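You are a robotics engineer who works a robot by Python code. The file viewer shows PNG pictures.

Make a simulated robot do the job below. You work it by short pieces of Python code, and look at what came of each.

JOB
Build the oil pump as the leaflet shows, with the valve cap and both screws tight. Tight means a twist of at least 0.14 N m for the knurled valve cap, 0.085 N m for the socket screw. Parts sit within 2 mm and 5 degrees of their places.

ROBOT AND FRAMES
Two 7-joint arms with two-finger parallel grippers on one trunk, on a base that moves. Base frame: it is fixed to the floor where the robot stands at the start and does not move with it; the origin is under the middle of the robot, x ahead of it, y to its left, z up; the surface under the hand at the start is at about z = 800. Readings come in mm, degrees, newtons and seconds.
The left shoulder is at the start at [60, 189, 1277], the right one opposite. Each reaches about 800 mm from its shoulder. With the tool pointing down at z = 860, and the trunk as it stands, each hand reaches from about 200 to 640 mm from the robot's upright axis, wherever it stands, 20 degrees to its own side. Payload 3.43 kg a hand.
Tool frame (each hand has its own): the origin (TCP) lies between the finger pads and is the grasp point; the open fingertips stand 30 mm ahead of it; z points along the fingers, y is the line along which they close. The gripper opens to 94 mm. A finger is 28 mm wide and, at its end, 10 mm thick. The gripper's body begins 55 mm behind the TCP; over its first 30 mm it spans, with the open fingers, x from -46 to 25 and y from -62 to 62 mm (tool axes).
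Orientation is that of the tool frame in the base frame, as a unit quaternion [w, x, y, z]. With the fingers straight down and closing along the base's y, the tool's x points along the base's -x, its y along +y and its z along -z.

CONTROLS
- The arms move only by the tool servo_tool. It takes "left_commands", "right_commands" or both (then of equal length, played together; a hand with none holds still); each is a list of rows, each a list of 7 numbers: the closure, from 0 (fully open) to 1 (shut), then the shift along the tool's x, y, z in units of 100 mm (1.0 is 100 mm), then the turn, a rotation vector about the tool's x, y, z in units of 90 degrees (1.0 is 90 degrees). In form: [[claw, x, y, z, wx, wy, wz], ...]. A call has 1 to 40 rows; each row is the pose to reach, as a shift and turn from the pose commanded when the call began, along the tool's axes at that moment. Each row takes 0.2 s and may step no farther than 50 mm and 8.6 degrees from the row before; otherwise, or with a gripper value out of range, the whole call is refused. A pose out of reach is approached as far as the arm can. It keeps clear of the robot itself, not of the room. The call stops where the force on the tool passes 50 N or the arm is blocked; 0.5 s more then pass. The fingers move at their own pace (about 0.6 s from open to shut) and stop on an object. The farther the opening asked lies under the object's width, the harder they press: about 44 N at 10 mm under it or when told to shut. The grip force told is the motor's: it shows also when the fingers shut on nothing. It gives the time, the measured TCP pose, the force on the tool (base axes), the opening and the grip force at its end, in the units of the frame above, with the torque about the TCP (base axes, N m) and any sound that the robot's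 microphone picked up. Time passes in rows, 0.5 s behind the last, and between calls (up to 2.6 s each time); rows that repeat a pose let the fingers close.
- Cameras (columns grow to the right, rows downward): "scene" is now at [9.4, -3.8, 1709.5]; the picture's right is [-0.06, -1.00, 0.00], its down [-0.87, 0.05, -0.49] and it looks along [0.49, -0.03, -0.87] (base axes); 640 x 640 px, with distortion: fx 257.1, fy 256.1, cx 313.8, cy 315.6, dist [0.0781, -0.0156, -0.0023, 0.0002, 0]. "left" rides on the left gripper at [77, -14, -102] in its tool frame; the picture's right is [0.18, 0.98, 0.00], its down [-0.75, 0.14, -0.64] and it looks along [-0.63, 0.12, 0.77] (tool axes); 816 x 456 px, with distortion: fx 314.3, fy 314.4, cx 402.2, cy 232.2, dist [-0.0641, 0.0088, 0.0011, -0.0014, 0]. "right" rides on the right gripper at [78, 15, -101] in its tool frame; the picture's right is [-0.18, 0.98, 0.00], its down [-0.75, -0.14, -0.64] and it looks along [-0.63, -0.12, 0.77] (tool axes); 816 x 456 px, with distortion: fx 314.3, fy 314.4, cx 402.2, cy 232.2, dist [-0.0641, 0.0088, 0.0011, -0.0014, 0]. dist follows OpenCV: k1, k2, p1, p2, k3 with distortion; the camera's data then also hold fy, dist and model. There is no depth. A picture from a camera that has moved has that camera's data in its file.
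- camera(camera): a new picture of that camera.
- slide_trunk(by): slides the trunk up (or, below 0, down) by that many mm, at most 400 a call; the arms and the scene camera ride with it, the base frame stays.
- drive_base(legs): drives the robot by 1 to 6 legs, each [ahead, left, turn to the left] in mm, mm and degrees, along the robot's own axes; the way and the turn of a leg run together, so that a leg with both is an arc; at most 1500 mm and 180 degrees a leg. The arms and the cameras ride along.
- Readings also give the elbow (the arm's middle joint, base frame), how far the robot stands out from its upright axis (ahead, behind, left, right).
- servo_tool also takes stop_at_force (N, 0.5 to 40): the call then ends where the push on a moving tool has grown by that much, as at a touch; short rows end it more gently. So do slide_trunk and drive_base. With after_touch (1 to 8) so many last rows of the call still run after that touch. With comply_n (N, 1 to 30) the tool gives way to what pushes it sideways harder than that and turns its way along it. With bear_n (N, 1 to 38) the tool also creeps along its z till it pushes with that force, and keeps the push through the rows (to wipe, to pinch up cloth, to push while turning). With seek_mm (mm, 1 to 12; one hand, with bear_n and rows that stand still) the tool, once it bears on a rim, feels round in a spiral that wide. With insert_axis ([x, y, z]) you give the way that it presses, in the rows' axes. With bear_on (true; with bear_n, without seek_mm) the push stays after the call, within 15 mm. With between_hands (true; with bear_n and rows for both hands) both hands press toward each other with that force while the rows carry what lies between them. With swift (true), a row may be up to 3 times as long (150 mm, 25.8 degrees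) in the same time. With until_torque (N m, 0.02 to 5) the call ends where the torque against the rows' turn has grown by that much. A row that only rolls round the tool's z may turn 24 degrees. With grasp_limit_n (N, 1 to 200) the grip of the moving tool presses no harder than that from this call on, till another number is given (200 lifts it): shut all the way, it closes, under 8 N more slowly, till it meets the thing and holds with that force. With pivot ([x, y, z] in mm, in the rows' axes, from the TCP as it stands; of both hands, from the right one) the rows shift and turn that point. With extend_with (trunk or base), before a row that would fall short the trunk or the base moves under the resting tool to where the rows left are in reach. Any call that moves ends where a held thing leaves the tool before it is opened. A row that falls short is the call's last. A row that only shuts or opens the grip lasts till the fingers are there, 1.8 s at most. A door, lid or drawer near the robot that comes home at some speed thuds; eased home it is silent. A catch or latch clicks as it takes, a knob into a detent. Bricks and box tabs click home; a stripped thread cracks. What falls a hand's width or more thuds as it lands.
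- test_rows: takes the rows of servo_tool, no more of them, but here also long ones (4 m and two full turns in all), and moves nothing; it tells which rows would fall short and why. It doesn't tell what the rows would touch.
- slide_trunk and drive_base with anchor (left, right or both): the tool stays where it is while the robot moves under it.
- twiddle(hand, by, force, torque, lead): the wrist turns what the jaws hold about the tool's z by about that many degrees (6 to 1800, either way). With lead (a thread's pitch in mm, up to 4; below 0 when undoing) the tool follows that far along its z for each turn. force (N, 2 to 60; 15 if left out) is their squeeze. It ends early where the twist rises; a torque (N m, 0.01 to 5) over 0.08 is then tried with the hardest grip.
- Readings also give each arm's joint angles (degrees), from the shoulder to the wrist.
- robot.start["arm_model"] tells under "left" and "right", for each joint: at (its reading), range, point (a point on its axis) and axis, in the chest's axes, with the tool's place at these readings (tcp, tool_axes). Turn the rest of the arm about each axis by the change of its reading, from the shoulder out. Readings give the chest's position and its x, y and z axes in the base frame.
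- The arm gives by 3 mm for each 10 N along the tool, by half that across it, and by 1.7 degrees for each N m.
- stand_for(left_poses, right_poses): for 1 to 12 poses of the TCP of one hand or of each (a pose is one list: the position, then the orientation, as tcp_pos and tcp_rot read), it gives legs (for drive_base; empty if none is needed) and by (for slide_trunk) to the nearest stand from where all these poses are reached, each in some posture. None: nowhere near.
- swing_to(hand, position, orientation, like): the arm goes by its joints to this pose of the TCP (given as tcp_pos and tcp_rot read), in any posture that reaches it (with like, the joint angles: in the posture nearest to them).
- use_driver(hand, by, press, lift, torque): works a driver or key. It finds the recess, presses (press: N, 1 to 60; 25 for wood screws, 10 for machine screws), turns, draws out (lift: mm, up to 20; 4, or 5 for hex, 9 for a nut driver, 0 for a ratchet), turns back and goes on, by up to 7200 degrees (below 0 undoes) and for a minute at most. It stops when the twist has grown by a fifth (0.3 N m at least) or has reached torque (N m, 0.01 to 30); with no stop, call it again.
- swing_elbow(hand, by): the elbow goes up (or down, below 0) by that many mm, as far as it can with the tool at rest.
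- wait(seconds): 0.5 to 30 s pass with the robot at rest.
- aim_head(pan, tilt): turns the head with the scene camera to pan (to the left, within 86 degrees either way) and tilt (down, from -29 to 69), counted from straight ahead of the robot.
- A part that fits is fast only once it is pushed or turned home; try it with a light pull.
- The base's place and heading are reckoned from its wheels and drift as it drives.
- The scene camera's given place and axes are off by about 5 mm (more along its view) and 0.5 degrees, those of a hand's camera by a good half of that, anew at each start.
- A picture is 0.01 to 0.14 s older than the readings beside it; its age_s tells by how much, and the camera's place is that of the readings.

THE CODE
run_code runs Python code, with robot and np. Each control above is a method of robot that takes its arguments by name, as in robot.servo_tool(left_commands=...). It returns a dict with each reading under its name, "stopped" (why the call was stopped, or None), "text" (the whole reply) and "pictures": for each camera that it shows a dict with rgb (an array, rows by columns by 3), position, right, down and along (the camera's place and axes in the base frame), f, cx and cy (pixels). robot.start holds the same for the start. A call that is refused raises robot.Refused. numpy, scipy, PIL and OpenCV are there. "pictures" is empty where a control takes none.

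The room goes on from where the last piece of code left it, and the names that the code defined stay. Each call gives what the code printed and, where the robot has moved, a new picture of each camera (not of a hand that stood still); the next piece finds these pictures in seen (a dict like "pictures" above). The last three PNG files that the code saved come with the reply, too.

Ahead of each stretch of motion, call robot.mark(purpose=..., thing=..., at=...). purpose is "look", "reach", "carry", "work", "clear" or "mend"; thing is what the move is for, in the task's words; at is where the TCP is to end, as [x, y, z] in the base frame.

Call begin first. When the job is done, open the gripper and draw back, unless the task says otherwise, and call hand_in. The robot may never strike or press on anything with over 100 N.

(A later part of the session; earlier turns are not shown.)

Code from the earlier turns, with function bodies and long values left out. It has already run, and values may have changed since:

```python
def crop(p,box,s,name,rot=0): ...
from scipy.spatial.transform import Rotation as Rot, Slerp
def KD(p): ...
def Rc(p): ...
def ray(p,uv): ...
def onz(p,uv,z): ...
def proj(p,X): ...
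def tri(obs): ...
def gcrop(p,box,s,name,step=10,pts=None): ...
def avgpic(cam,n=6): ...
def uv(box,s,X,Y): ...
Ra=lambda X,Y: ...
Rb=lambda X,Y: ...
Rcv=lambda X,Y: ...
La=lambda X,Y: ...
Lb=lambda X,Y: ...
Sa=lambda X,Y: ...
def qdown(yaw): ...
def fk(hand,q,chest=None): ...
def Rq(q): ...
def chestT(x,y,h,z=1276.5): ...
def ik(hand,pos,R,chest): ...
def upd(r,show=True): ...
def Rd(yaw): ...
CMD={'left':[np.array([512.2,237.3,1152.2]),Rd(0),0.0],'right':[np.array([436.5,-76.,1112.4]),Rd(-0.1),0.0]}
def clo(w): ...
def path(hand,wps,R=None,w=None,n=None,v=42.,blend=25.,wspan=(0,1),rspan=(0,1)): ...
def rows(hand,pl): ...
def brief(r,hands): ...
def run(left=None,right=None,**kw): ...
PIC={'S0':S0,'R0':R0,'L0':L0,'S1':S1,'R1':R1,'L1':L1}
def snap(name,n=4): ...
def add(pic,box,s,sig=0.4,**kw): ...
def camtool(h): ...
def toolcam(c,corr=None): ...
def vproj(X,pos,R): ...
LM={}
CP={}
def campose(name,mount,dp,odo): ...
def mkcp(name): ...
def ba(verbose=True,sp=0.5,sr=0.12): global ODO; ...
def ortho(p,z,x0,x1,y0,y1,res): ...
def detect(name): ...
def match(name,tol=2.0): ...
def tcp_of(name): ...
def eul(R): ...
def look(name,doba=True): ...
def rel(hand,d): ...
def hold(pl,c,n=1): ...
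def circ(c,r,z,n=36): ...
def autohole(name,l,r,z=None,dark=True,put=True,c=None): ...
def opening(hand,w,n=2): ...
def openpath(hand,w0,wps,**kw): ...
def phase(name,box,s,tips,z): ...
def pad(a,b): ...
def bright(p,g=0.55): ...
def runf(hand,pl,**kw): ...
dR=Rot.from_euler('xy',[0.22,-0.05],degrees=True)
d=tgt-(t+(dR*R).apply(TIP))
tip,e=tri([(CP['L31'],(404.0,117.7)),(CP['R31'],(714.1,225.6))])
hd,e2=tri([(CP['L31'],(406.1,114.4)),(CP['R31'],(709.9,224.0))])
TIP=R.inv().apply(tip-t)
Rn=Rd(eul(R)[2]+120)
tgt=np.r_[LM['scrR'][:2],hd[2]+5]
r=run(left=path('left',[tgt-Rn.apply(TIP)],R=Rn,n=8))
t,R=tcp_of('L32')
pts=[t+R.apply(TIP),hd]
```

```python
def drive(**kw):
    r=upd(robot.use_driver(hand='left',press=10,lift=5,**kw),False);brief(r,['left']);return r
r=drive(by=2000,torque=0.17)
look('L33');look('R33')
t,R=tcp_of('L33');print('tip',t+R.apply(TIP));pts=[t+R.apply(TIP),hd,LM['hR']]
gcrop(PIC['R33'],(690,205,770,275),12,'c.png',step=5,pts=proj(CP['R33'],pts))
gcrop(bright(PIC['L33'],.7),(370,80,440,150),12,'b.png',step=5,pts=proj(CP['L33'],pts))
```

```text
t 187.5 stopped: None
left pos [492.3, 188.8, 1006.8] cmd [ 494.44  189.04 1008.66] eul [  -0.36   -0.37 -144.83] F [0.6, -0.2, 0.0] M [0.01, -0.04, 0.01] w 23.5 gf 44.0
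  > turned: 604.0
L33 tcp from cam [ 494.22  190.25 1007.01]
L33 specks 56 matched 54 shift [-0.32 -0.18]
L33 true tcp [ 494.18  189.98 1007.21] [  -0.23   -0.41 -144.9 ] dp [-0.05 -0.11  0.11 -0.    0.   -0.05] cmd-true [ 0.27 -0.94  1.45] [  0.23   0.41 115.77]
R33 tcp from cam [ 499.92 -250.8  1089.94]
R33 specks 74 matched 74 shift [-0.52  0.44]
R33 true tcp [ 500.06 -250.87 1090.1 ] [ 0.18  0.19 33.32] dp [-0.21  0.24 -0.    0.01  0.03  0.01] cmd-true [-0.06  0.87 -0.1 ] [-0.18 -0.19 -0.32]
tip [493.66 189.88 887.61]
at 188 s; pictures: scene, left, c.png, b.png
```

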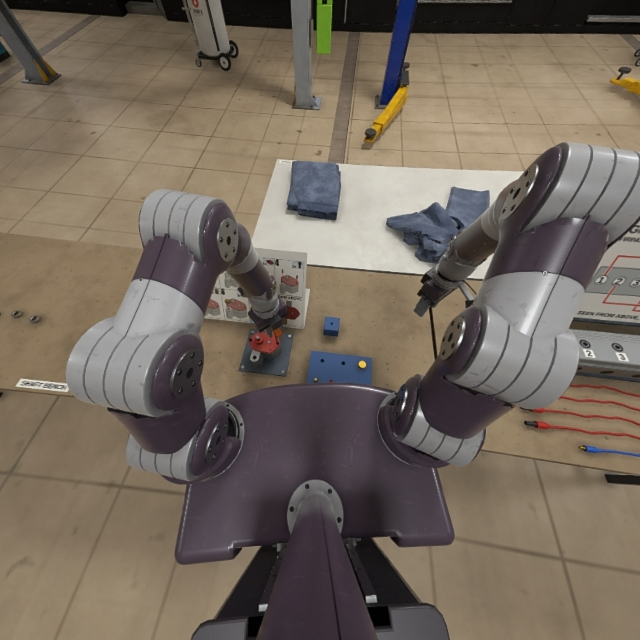

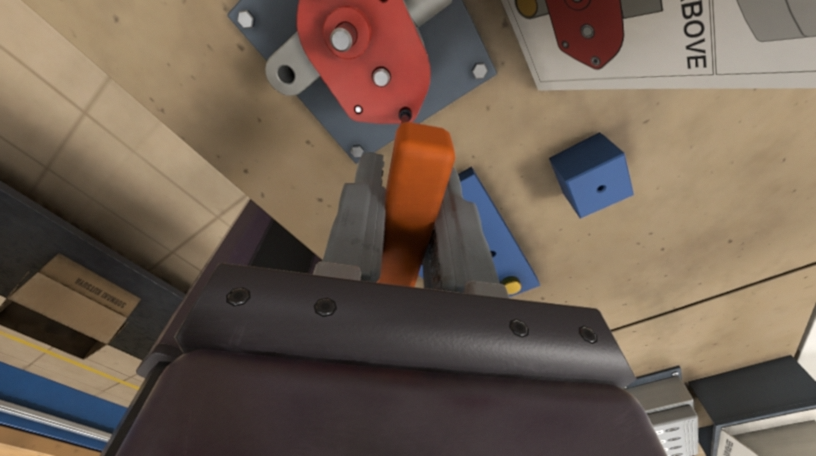

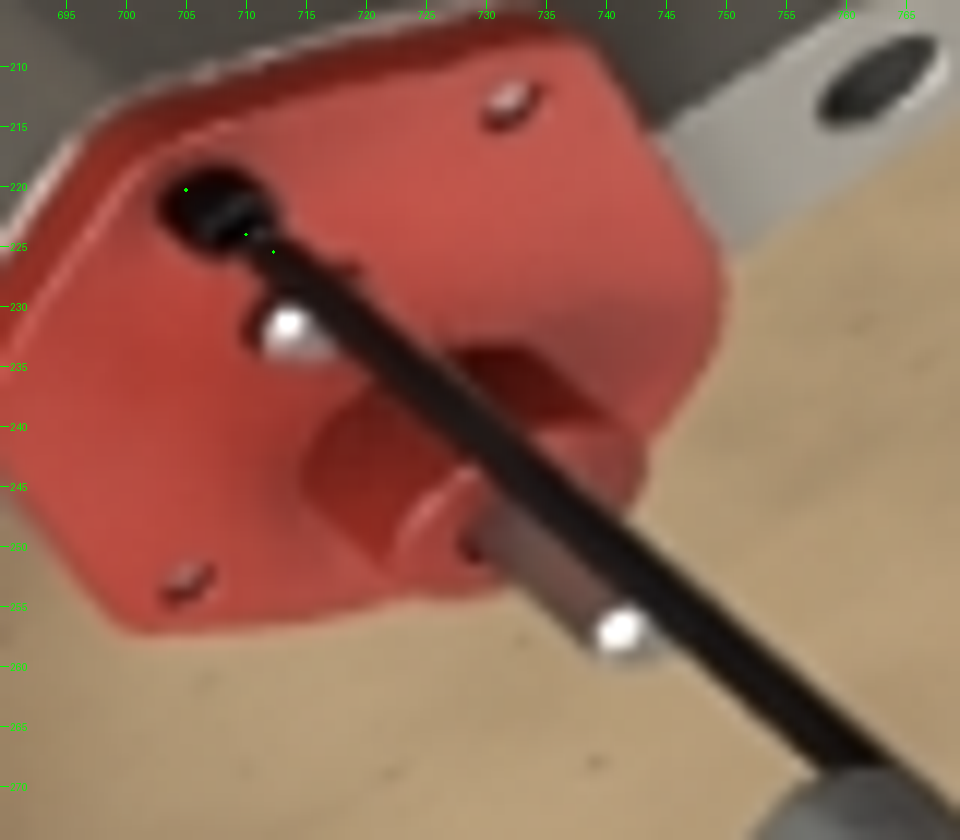

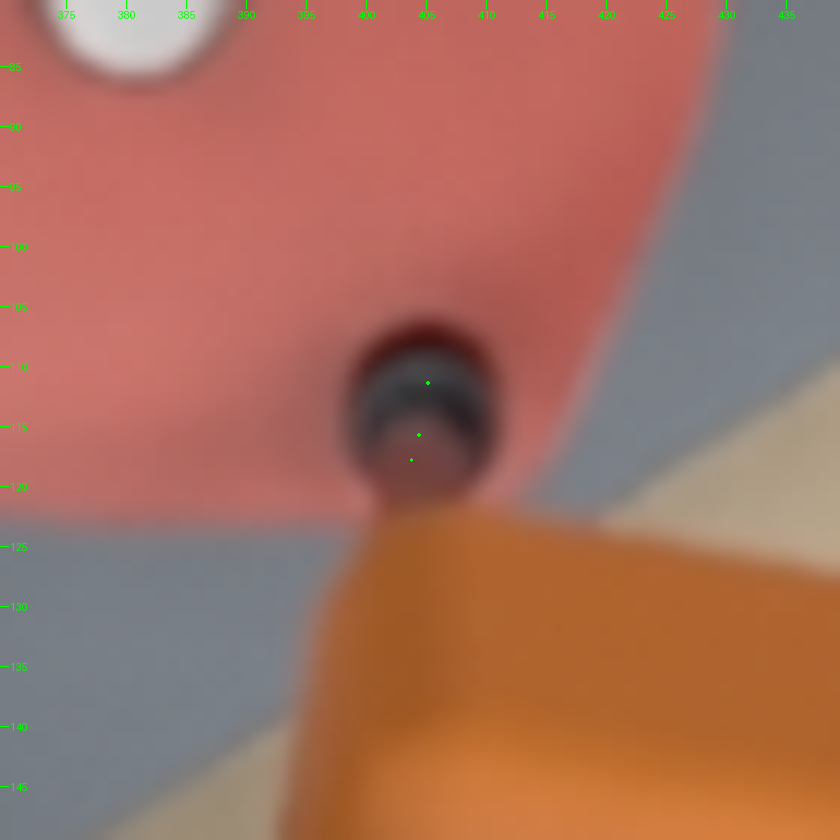

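```python
r=drive(by=1000,torque=0.17)
look('L34');look('R34')
t,R=tcp_of('L34');print('tip',t+R.apply(TIP));pts=[t+R.apply(TIP),hd,LM['hR']]
gcrop(PIC['R34'],(690,205,770,275),12,'c.png',step=5,pts=proj(CP['R34'],pts))
gcrop(bright(PIC['L34'],.7),(370,80,440,150),12,'b.png',step=5,pts=proj(CP['L34'],pts))
```

```text
t 222.2 stopped: the twist has grown
left pos [494.0, 187.9, 998.4] cmd [ 494.44  189.04 1008.66] eul [ -0.47  -0.35 -95.51] F [0.1, -1.3, -0.6] M [-0.02, 0.02, 0.03] w 23.5 gf 44.7
  > turned: 545.0
  > stopped: the twist has grown
L34 tcp from cam [ 493.34  189.18 1000.16]
L34 specks 21 matched 21 shift [1.52 0.73]
L34 true tcp [493.99 189.39 999.12] [ -0.42  -0.16 -95.55] dp [ 0.56 -0.1  -0.81  0.03 -0.09 -0.03] cmd-true [ 0.46 -0.35  9.54] [ 0.42  0.16 66.42]
R34 tcp from cam [ 500.32 -250.8  1089.94]
R34 specks 69 matched 68 shift [-0.32  0.35]
R34 true tcp [ 500.68 -250.91 1089.97] [ 0.18  0.2  33.32] dp [ 0.03  0.2  -0.12  0.02  0.03  0.01] cmd-true [-0.68  0.91  0.03] [-0.18 -0.2  -0.32]
tip [493.39 189.47 879.52]
at 222 s; pictures: scene, left, c.png, b.png
```

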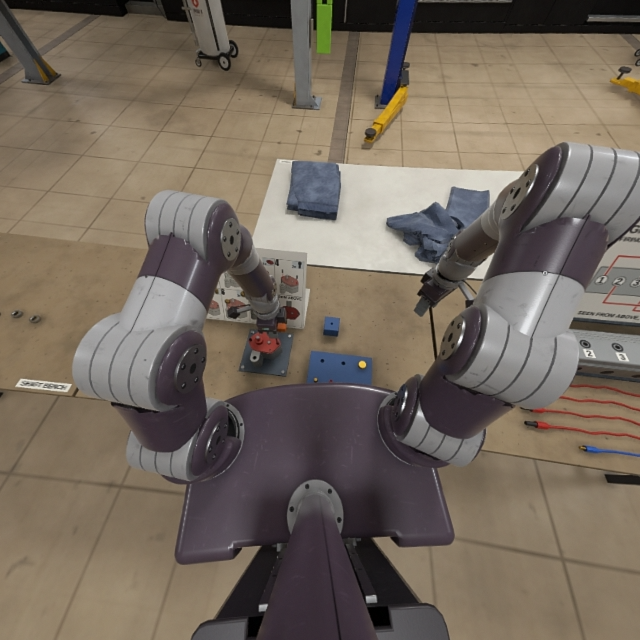

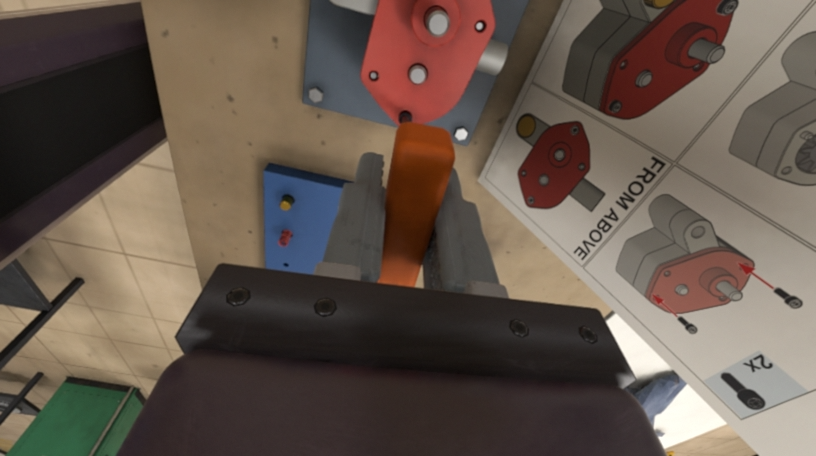

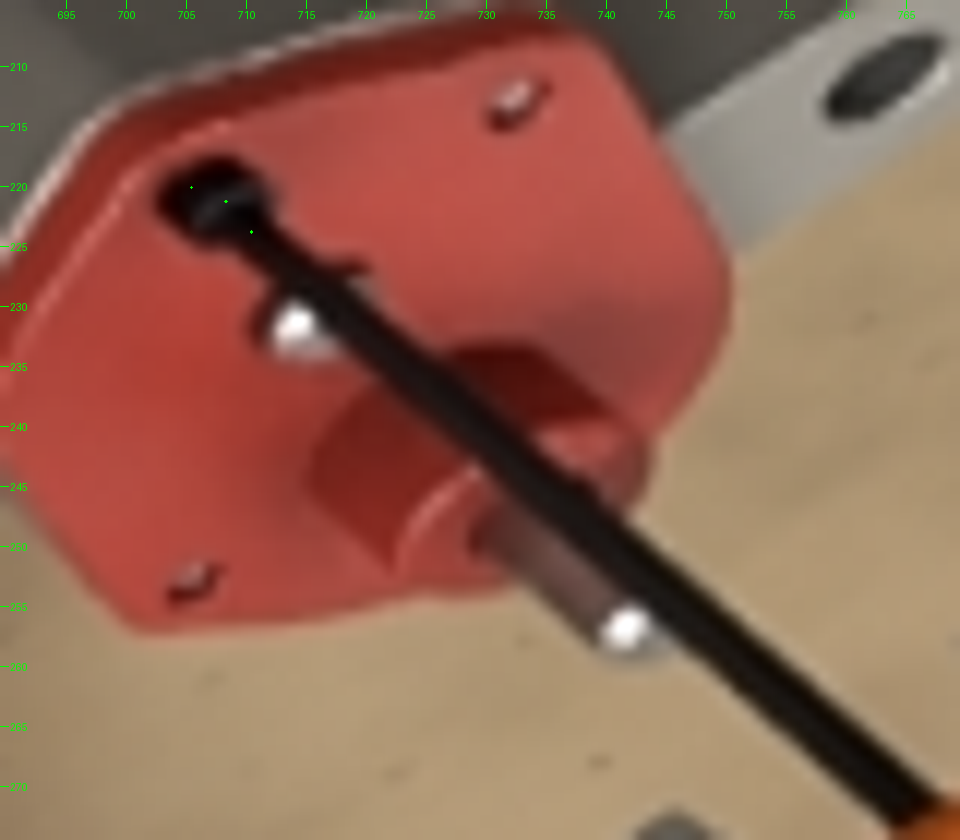

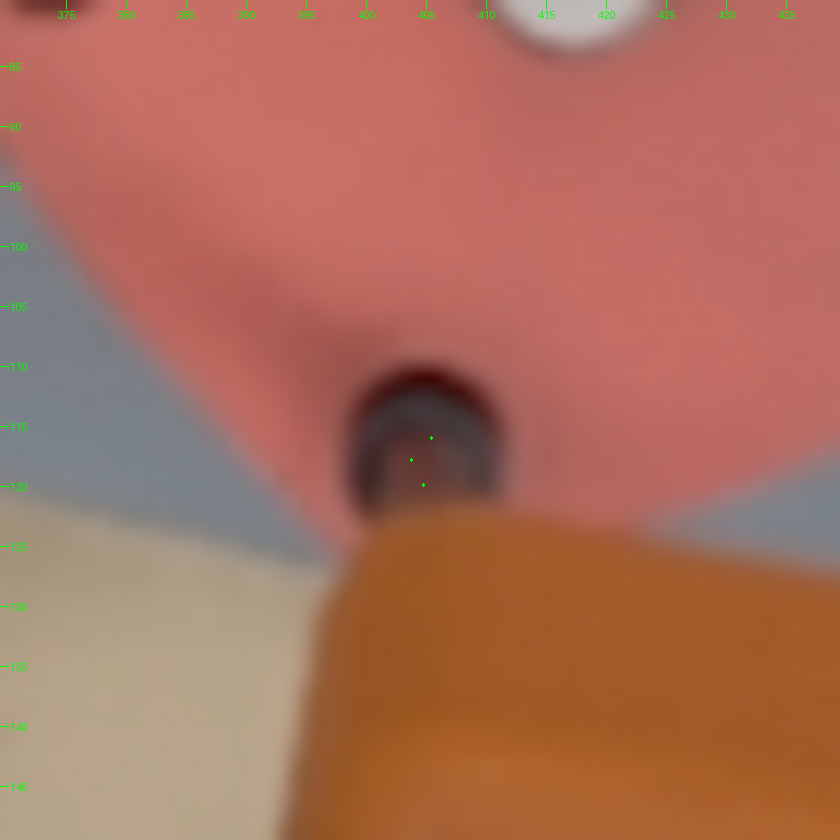

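```python
def checktorque(name,tq=0.13,step=1.5,n=16):
    t,R=tcp_of(name);CMD['left']=[t.copy(),R,1.0]
    pl=[(t+R.apply([0,0,min(2.5,0.9*i)]),R*Rot.from_euler('z',step*i,degrees=True),1.0) for i in range(1,n+1)]
    return run(left=pl,until_torque=tq)
r=checktorque('L34')
```

```text
t 223.9 stopped: stopped in row 7 (left hand): the torque grew by the amount asked; the commanded pose is now the measured one
left pos [494.1, 188.0, 998.3] cmd [493.57 190.07 999.1 ] eul [  -0.45   -0.38 -103.23] F [-1.0, -1.2, -1.2] M [-0.19, 0.01, 0.03] w 23.5 gf 44.0
  > left joints allow a turn about the tool's z of: [80.0, -260.0]
  > stopped in row 7 (left hand): the torque grew by the amount asked; the commanded pose is now the measured one
at 224 s; pictures: scene, left
```

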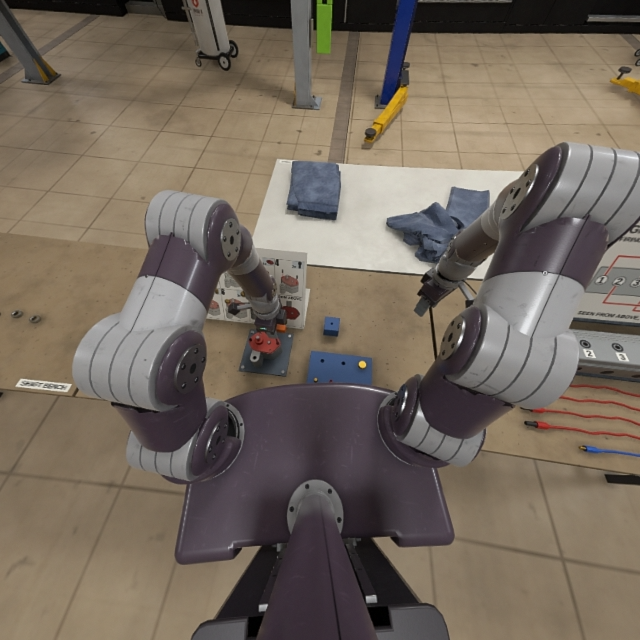

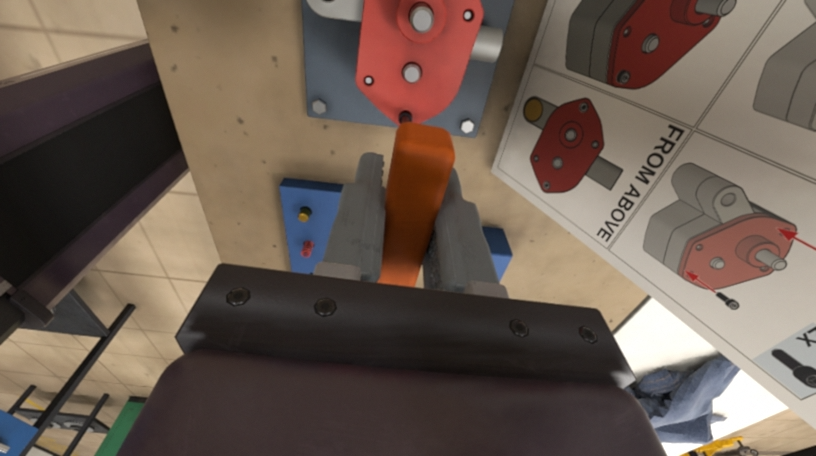

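```python
t,R=look('L35');CMD['left']=[t.copy(),R,1.0]
hL_=onz(CP['L25'],uv((365,115),8,301,249),886.2);print(hL_,LM['scrL'])
Rn=Rd(-30);tgt=np.r_[LM['scrL'][:2],892];g=tgt-Rn.apply(TIP)
robot.mark(purpose='carry',thing='T-handle hex key',at=[float(x) for x in g])
r=run(left=path('left',[t+[0,0,58],[g[0],g[1],t[2]+58],g],R=Rn,blend=18,rspan=(0.12,0.9)))
look('L36');look('R36')
t,R=tcp_of('L36');print('tip',t+R.apply(TIP),tgt);pts=[t+R.apply(TIP),hL_]
gcrop(PIC['R36'],(700,205,780,285),11,'c.png',step=5,pts=proj(CP['R36'],pts+[t+R.apply(TIP*.6)]))
gcrop(bright(PIC['L36'],.7),(370,80,440,150),12,'b.png',step=5,pts=proj(CP['L36'],pts))
```

```text
L35 tcp from cam [493.57 190.07 999.1 ]
L35 specks 24 matched 24 shift [ 0.86 -0.29]
L35 true tcp [493.96 189.77 998.73] [  -0.45   -0.33 -103.24] dp [ 0.39 -0.38 -0.31  0.01 -0.    0.09] cmd-true [-0.39  0.3   0.37] [ 0.01 -0.04  0.01]
[510.65 282.5  886.2 ] [510.83 281.97 867.57]
t 225.3 stopped: stopped in row 5 (left hand): the force on the tool passed its limit at 55 N (the readings are from after the stop); the commanded pose is now the measured one
left pos [491.0, 188.7, 1001.6] cmd [ 491.27  189.91 1003.24] eul [  -0.57   -0.72 -102.91] F [-1.8, 0.2, 3.4] M [-0.05, 0.22, 0.0] w 23.3 gf 43.9
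  > left joints allow a turn about the tool's z of: [80.0, -260.0]
  > stops so far: 1, the hardest at 55 N
  > stopped in row 5 (left hand): the force on the tool passed its limit at 55 N (the readings are from after the stop); the commanded pose is now the measured one
L36 tcp from cam [ 491.27  189.91 1003.24]
L36 specks 24 matched 24 shift [0.58 1.18]
L36 true tcp [ 491.54  190.21 1002.7 ] [  -0.39   -0.57 -102.87] dp [-0.16  0.13 -0.37  0.11 -0.09  0.  ] cmd-true [-0.27 -0.3   0.54] [-0.18 -0.15 -0.04]
R36 tcp from cam [ 500.22 -251.4  1090.64]
R36 specks 74 matched 74 shift [0.02 0.53]
R36 true tcp [ 499.55 -251.28 1090.5 ] [ 0.2   0.17 33.32] dp [-1.02  0.39 -0.3   0.   -0.17  0.05] cmd-true [ 0.45  1.28 -0.5 ] [-0.2  -0.17 -0.32]
tip [490.82 189.53 883.11] [510.83 281.97 892.  ]
at 225 s; hardest force stop 55 N; pictures: scene, left, c.png, b.png
```

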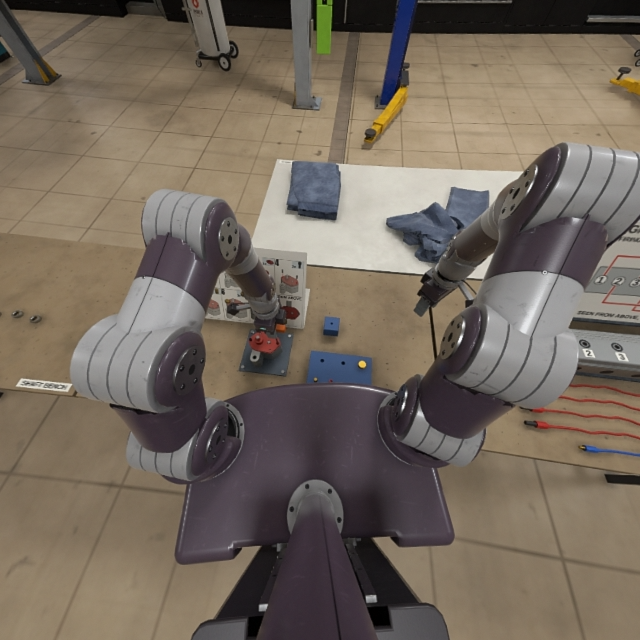

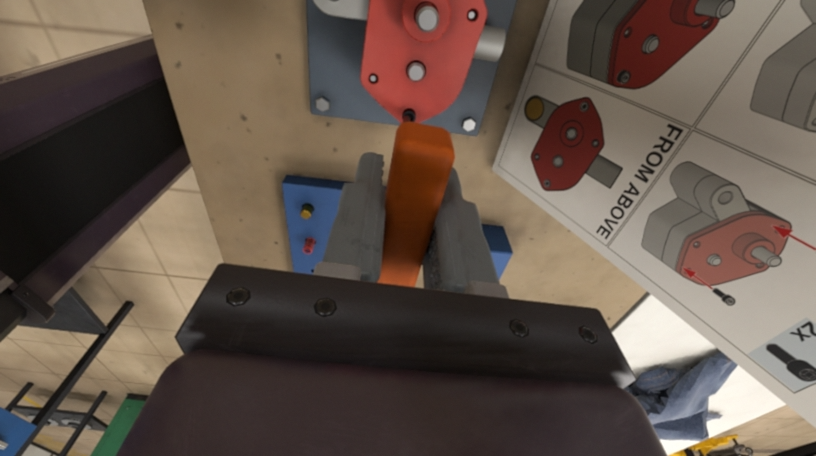

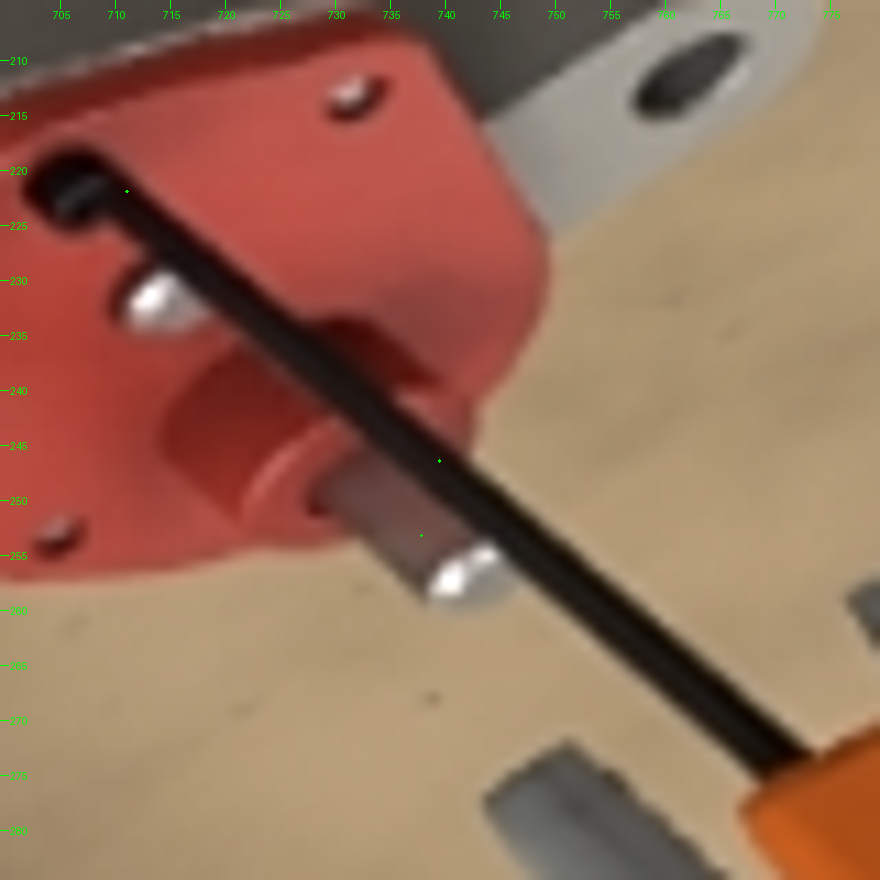

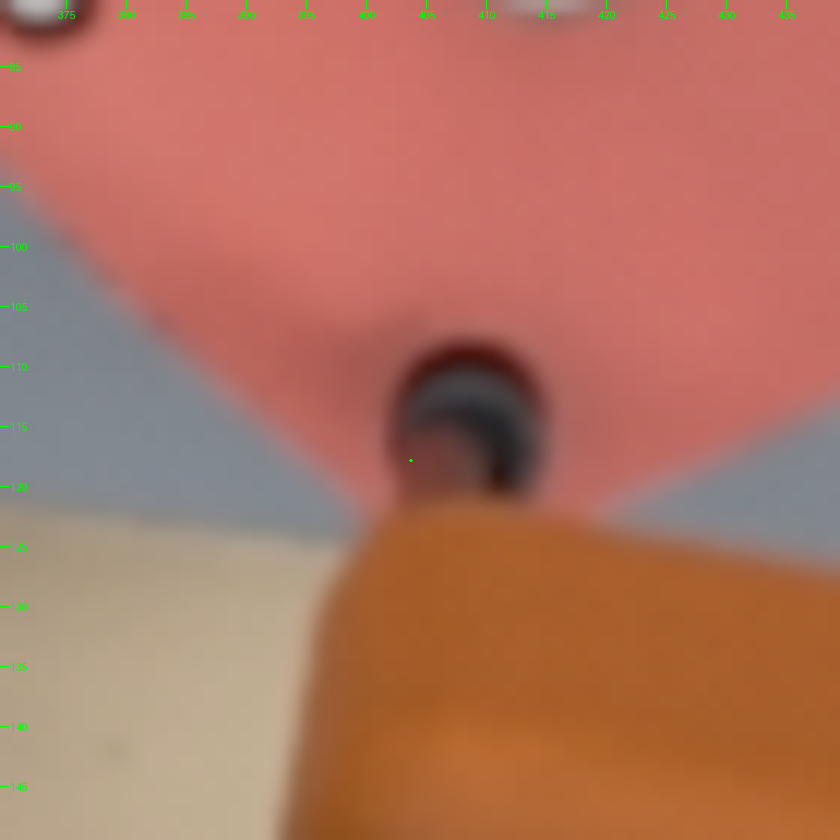

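```python
t,R=tcp_of('L36');tip=onz(CP['L36'],(405.6,117.7),881.4);TIP=R.inv().apply(tip-t);print(TIP,proj(CP['R36'],tip))
CMD['left']=[t.copy(),R,1.0]
Rn=Rd(-97);g=np.r_[LM['scrR'][:2],886.3]-Rn.apply(TIP)
robot.mark(purpose='mend',thing='right socket screw',at=[494,189,1000])
r=run(left=path('left',[t+[0,0,4],g],R=Rn,n=3,blend=2,rspan=(0.2,1)))
look('L37')
t,R=tcp_of('L37');tp=t+R.apply(TIP);print('tip',tp,LM['scrR'])
gcrop(bright(PIC['L37'],.7),(370,80,440,150),12,'a.png',step=5,pts=proj(CP['L37'],[tp]))
if np.linalg.norm(tp[:2]-LM['scrR'][:2])<1.6:
    r=drive(by=120,torque=0.17)
    look('L38');look('R38')
    t,R=tcp_of('L38');print('tip',t+R.apply(TIP));pts=[t+R.apply(TIP),LM['hR']]
    gcrop(PIC['R38'],(690,205,770,275),12,'c.png',step=5,pts=proj(CP['R38'],pts))
    gcrop(bright(PIC['L38'],.7),(370,80,440,150),12,'b.png',step=5,pts=proj(CP['L38'],pts))
```

```text
[  0.11   1.66 121.3 ] [709.01 221.66]
t 226.2 stopped: None
left pos [492.1, 189.4, 1006.8] cmd [ 492.6   189.57 1007.6 ] eul [ -0.23  -0.26 -96.81] F [0.3, -1.1, -0.6] M [0.01, -0.02, -0.01] w 23.4 gf 43.4
  > left joints allow a turn about the tool's z of: [90.0, -250.0]
  > stops so far: 1, the hardest at 55 N
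L37 tcp from cam [ 493.22  191.18 1006.09]
L37 specks 21 matched 21 shift [-1.    0.05]
L37 true tcp [ 492.52  190.94 1006.66] [ -0.11  -0.31 -96.93] dp [-0.71 -0.11  0.47  0.02 -0.03 -0.11] cmd-true [ 0.07 -1.37  0.94] [ 0.11  0.31 -0.07]
tip [493.87 190.23 885.35] [494.28 189.47 867.62]
t 243.7 stopped: the twist has grown
left pos [491.5, 189.4, 1000.7] cmd [ 492.6   189.57 1007.6 ] eul [-0.45 -1.11 11.25] F [0.4, -0.2, 0.3] M [-0.06, -0.01, 0.01] w 23.4 gf 43.9
  > stops so far: 1, the hardest at 55 N
  > turned: 0.0
  > stopped: the twist has grown
L38 tcp from cam [ 492.77  189.55 1001.5 ]
L38 specks 69 matched 68 shift [-1.16  0.59]
L38 true tcp [ 492.25  189.63 1001.41] [-0.54 -1.1  11.2 ] dp [-0.55  0.3  -0.05  0.02  0.05  0.04] cmd-true [ 0.35 -0.06  6.19] [   0.54    1.1  -108.2 ]
R38 tcp from cam [ 500.12 -251.4  1091.04]
R38 specks 73 matched 73 shift [0.52 0.14]
R38 true tcp [ 500.57 -251.21 1090.45] [ 0.19  0.2  33.31] dp [ 0.12  0.52 -0.72  0.   -0.11  0.05] cmd-true [-0.57  1.21 -0.45] [-0.19 -0.2  -0.31]
tip [494.32 190.57 880.12]
at 244 s; pictures: scene, left, a.png, c.png, b.png
```

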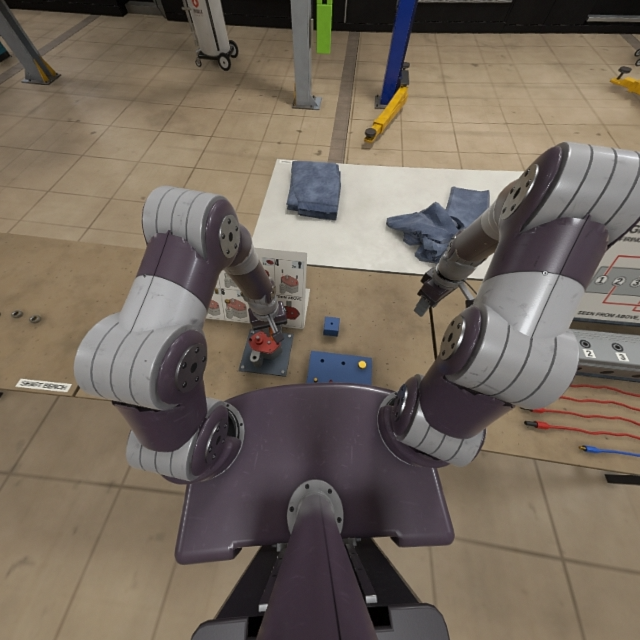

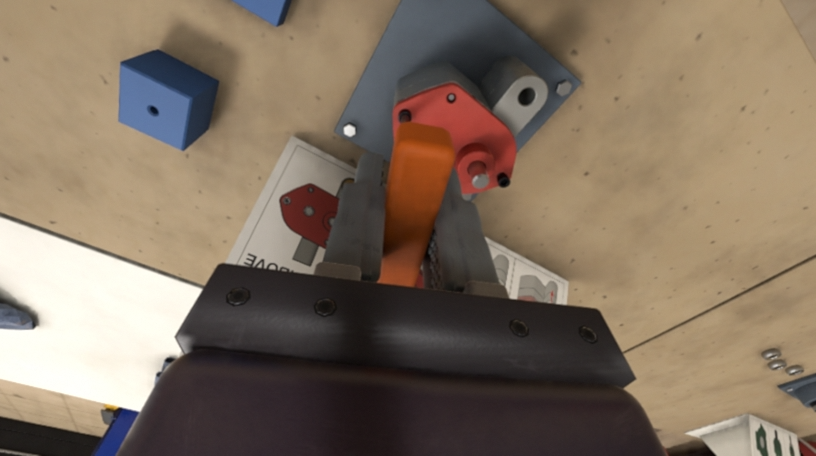

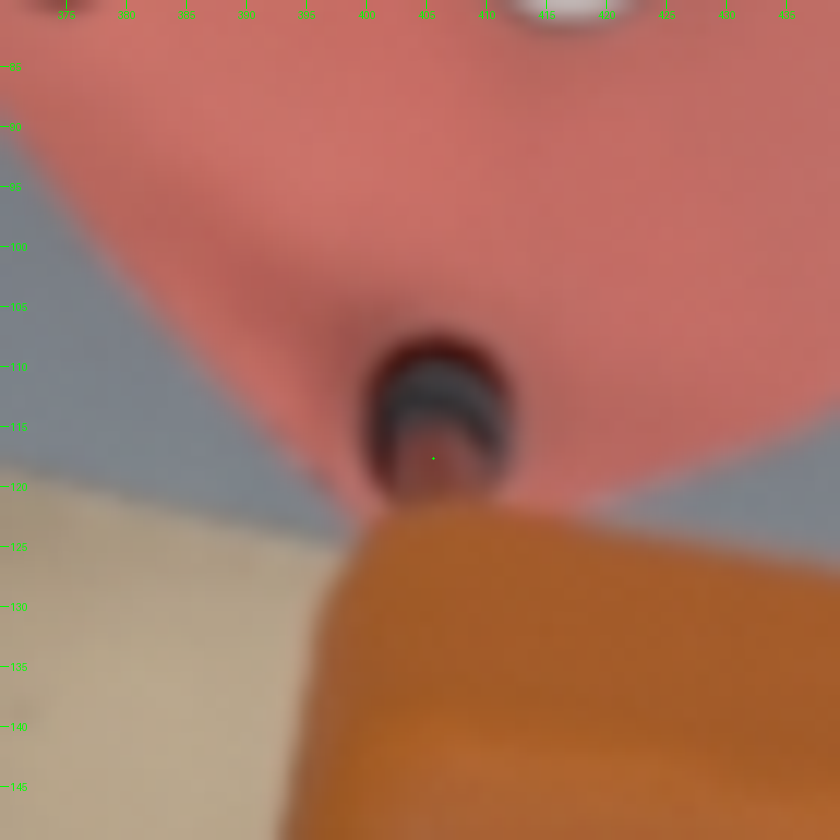

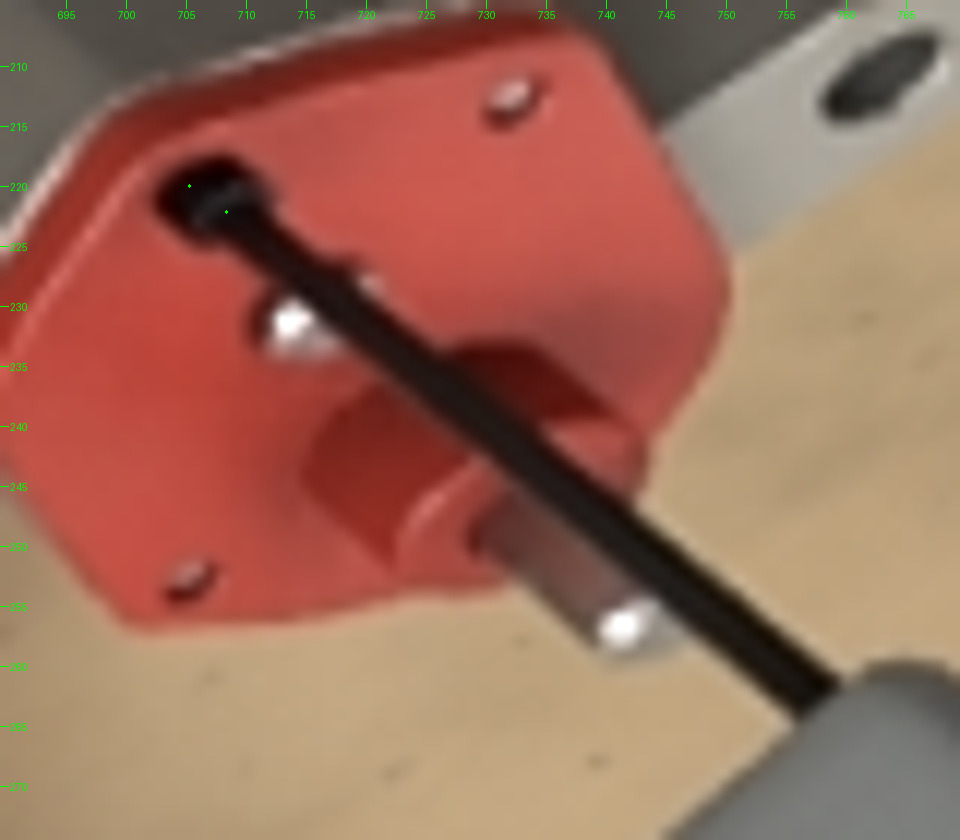

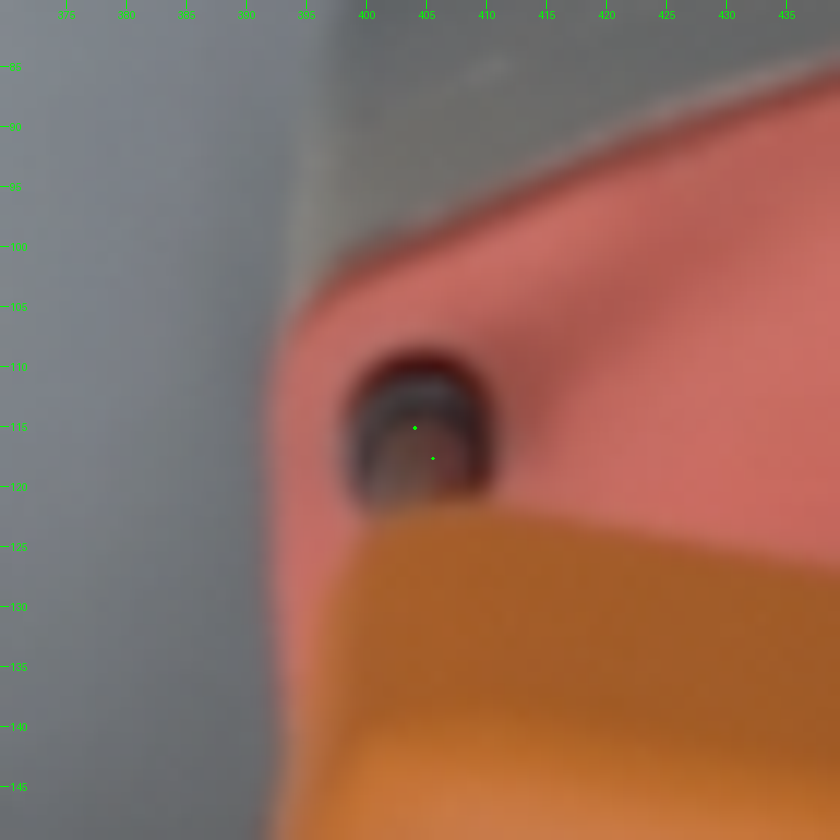

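```python
t,R=tcp_of('L38');CMD['left']=[t.copy(),R,1.0]
TIP=R.inv().apply(onz(CP['L38'],(404.0,117.7),t[2]-121.3)-t);print(TIP)
Rn=Rd(11);tgt=np.r_[LM['scrL'][:2],892];g=tgt-Rn.apply(TIP)
robot.mark(purpose='carry',thing='T-handle hex key',at=[float(x) for x in g])
r=run(left=path('left',[t+[0,0,9]],n=2),stop_at_force=12)
if not r['stopped']:
    r=run(left=path('left',[t+[0,0,58],[g[0],g[1],t[2]+58],g],R=Rn,blend=18,rspan=(0.1,0.8)))
look('L39');look('R39')
t,R=tcp_of('L39');print('tip',t+R.apply(TIP),tgt);pts=[t+R.apply(TIP),hL_]
gcrop(PIC['R39'],(700,205,780,285),11,'c.png',step=5,pts=proj(CP['R39'],pts+[t+R.apply(TIP*.8)]))
gcrop(bright(PIC['L39'],.7),(370,80,440,150),12,'b.png',step=5,pts=proj(CP['L39'],pts))
```

```text
[ -0.11   0.55 121.32]
t 244.4 stopped: None
left pos [491.9, 188.3, 1009.0] cmd [ 492.25  189.64 1010.41] eul [-0.47 -1.22 11.26] F [0.6, -0.4, -0.5] M [0.0, 0.01, 0.0] w 23.4 gf 44.2
  > left joints allow a turn about the tool's z of: [200.0, -140.0]
  > stops so far: 1, the hardest at 55 N
t 246.6 stopped: None
left pos [508.9, 282.0, 1012.3] cmd [ 510.87  281.39 1013.32] eul [-0.01 -0.11 11.14] F [-0.5, 0.6, -0.5] M [0.0, 0.0, 0.01] w 23.4 gf 43.9
  > left joints allow a turn about the tool's z of: [180.0, -160.0]
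  > stops so far: 1, the hardest at 55 N
L39 tcp from cam [ 509.65  282.23 1013.05]
L39 specks 46 matched 45 shift [ 0.24 -1.07]
L39 true tcp [ 510.04  281.92 1012.63] [-0.03 -0.22 11.12] dp [ 0.18 -0.28 -0.56 -0.06 -0.04  0.  ] cmd-true [ 0.84 -0.53  0.69] [ 0.03  0.22 -0.12]
R39 tcp from cam [ 499.88 -250.8  1091.13]
R39 specks 78 matched 77 shift [0.46 0.22]
R39 true tcp [ 500.17 -250.49 1090.64] [ 0.16  0.21 33.31] dp [ 0.01  0.49 -0.62  0.   -0.11  0.05] cmd-true [-0.17  0.49 -0.64] [-0.16 -0.21 -0.31]
tip [510.52 282.5  891.31] [510.88 281.95 892.  ]
at 247 s; pictures: scene, left, c.png, b.png
```

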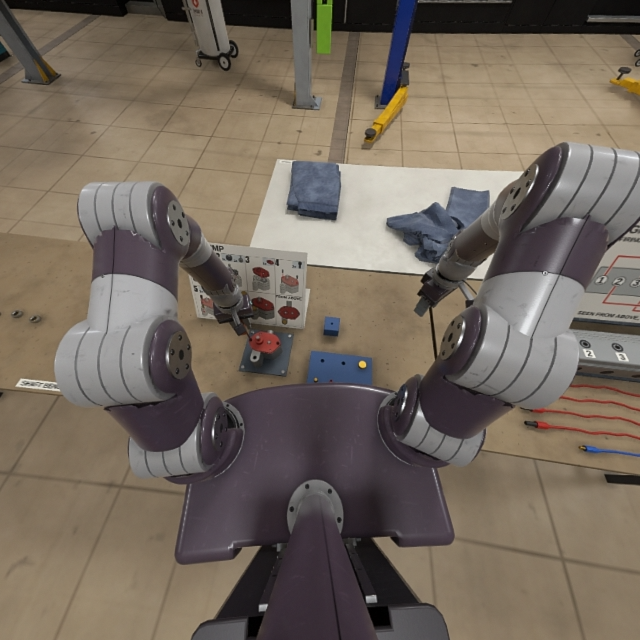

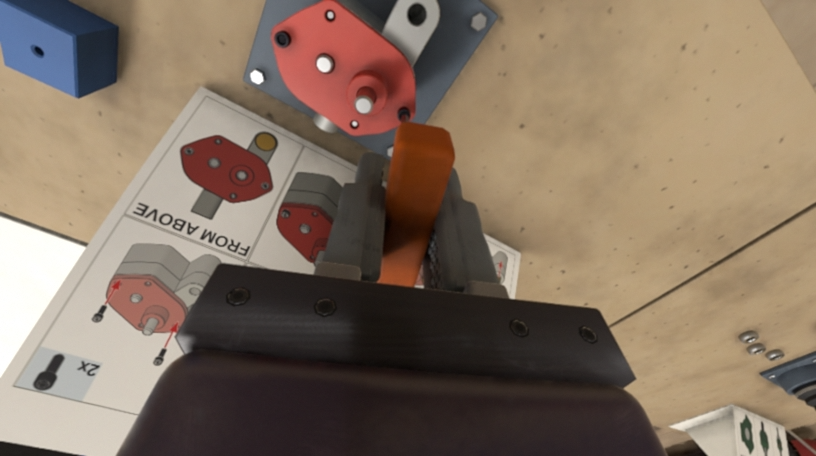

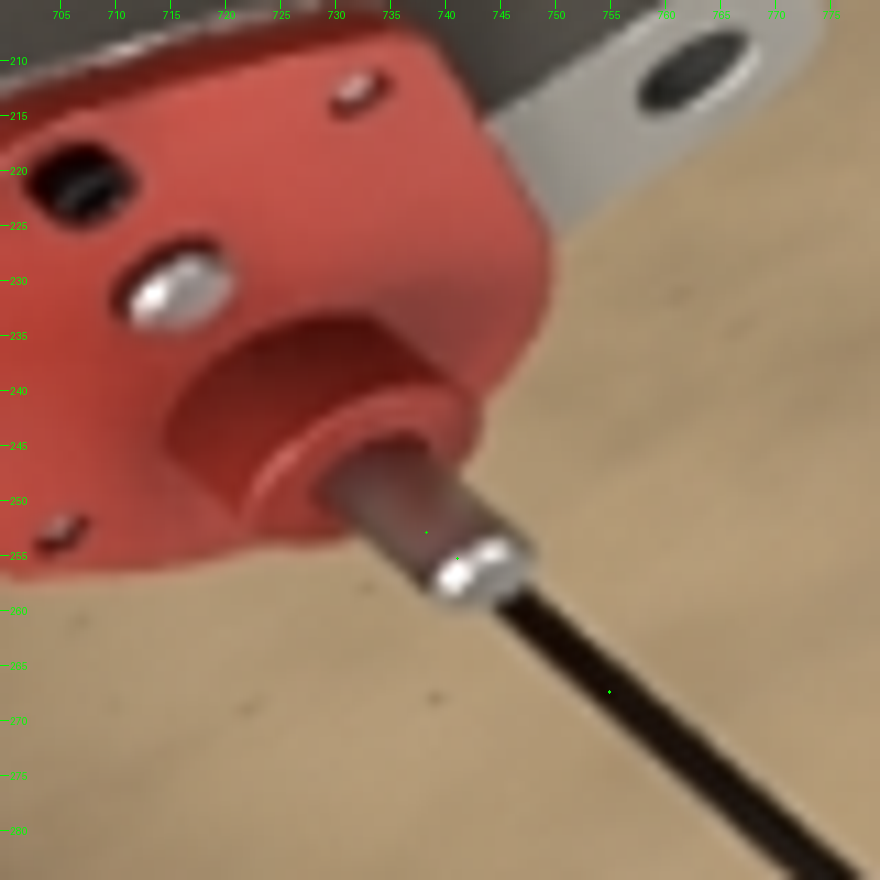

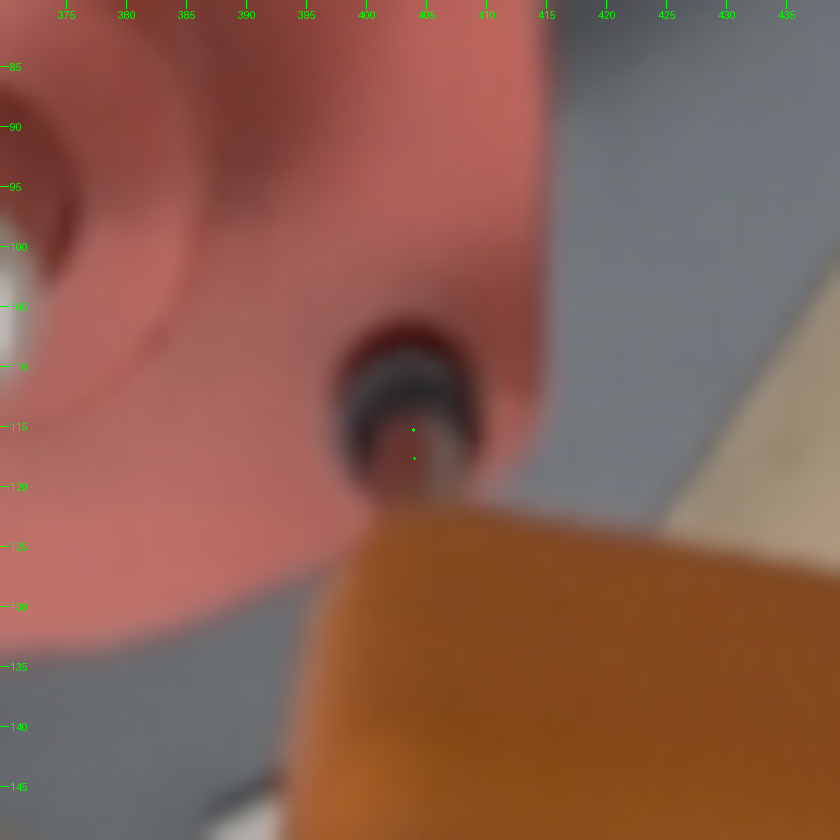

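```python
robot.mark(purpose='work',thing='left socket screw',at=[511,282,1001])
r=drive(by=2500,torque=0.17)
look('L40');look('R40')
t,R=tcp_of('L40');print('tip',t+R.apply(TIP),LM['scrL']);pts=[t+R.apply(TIP),hL_]
gcrop(PIC['R40'],(700,205,780,285),11,'c.png',step=5,pts=proj(CP['R40'],pts+[t+R.apply(TIP*.8)]))
gcrop(bright(PIC['L40'],.7),(370,80,440,150),12,'b.png',step=5,pts=proj(CP['L40'],pts))
```

```text
t 311.2 stopped: None
left pos [509.2, 281.2, 1007.8] cmd [ 510.87  281.39 1013.32] eul [  -0.35   -0.6  -139.03] F [-0.4, 0.2, -0.2] M [0.02, -0.04, -0.02] w 23.4 gf 43.7
  > stops so far: 1, the hardest at 55 N
  > turned: 824.0
L40 tcp from cam [ 508.02  282.61 1007.53]
L40 specks 42 matched 39 shift [ 1.96 -0.22]
L40 true tcp [ 508.77  282.54 1007.92] [  -0.33   -0.65 -139.09] dp [ 0.84 -0.04  0.33  0.02 -0.14  0.04] cmd-true [ 2.1  -1.15  5.4 ] [  0.33   0.65 150.09]
R40 tcp from cam [ 500.28 -250.2  1090.83]
R40 specks 72 matched 72 shift [-0.95 -0.18]
R40 true tcp [ 500.1  -250.52 1090.79] [ 0.17  0.21 33.31] dp [-0.46 -0.16 -0.19  0.01  0.05  0.01] cmd-true [-0.1   0.52 -0.79] [-0.17 -0.21 -0.31]
tip [507.54 281.69 886.61] [510.79 281.98 867.58]
at 311 s; pictures: scene, left, c.png, b.png
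```

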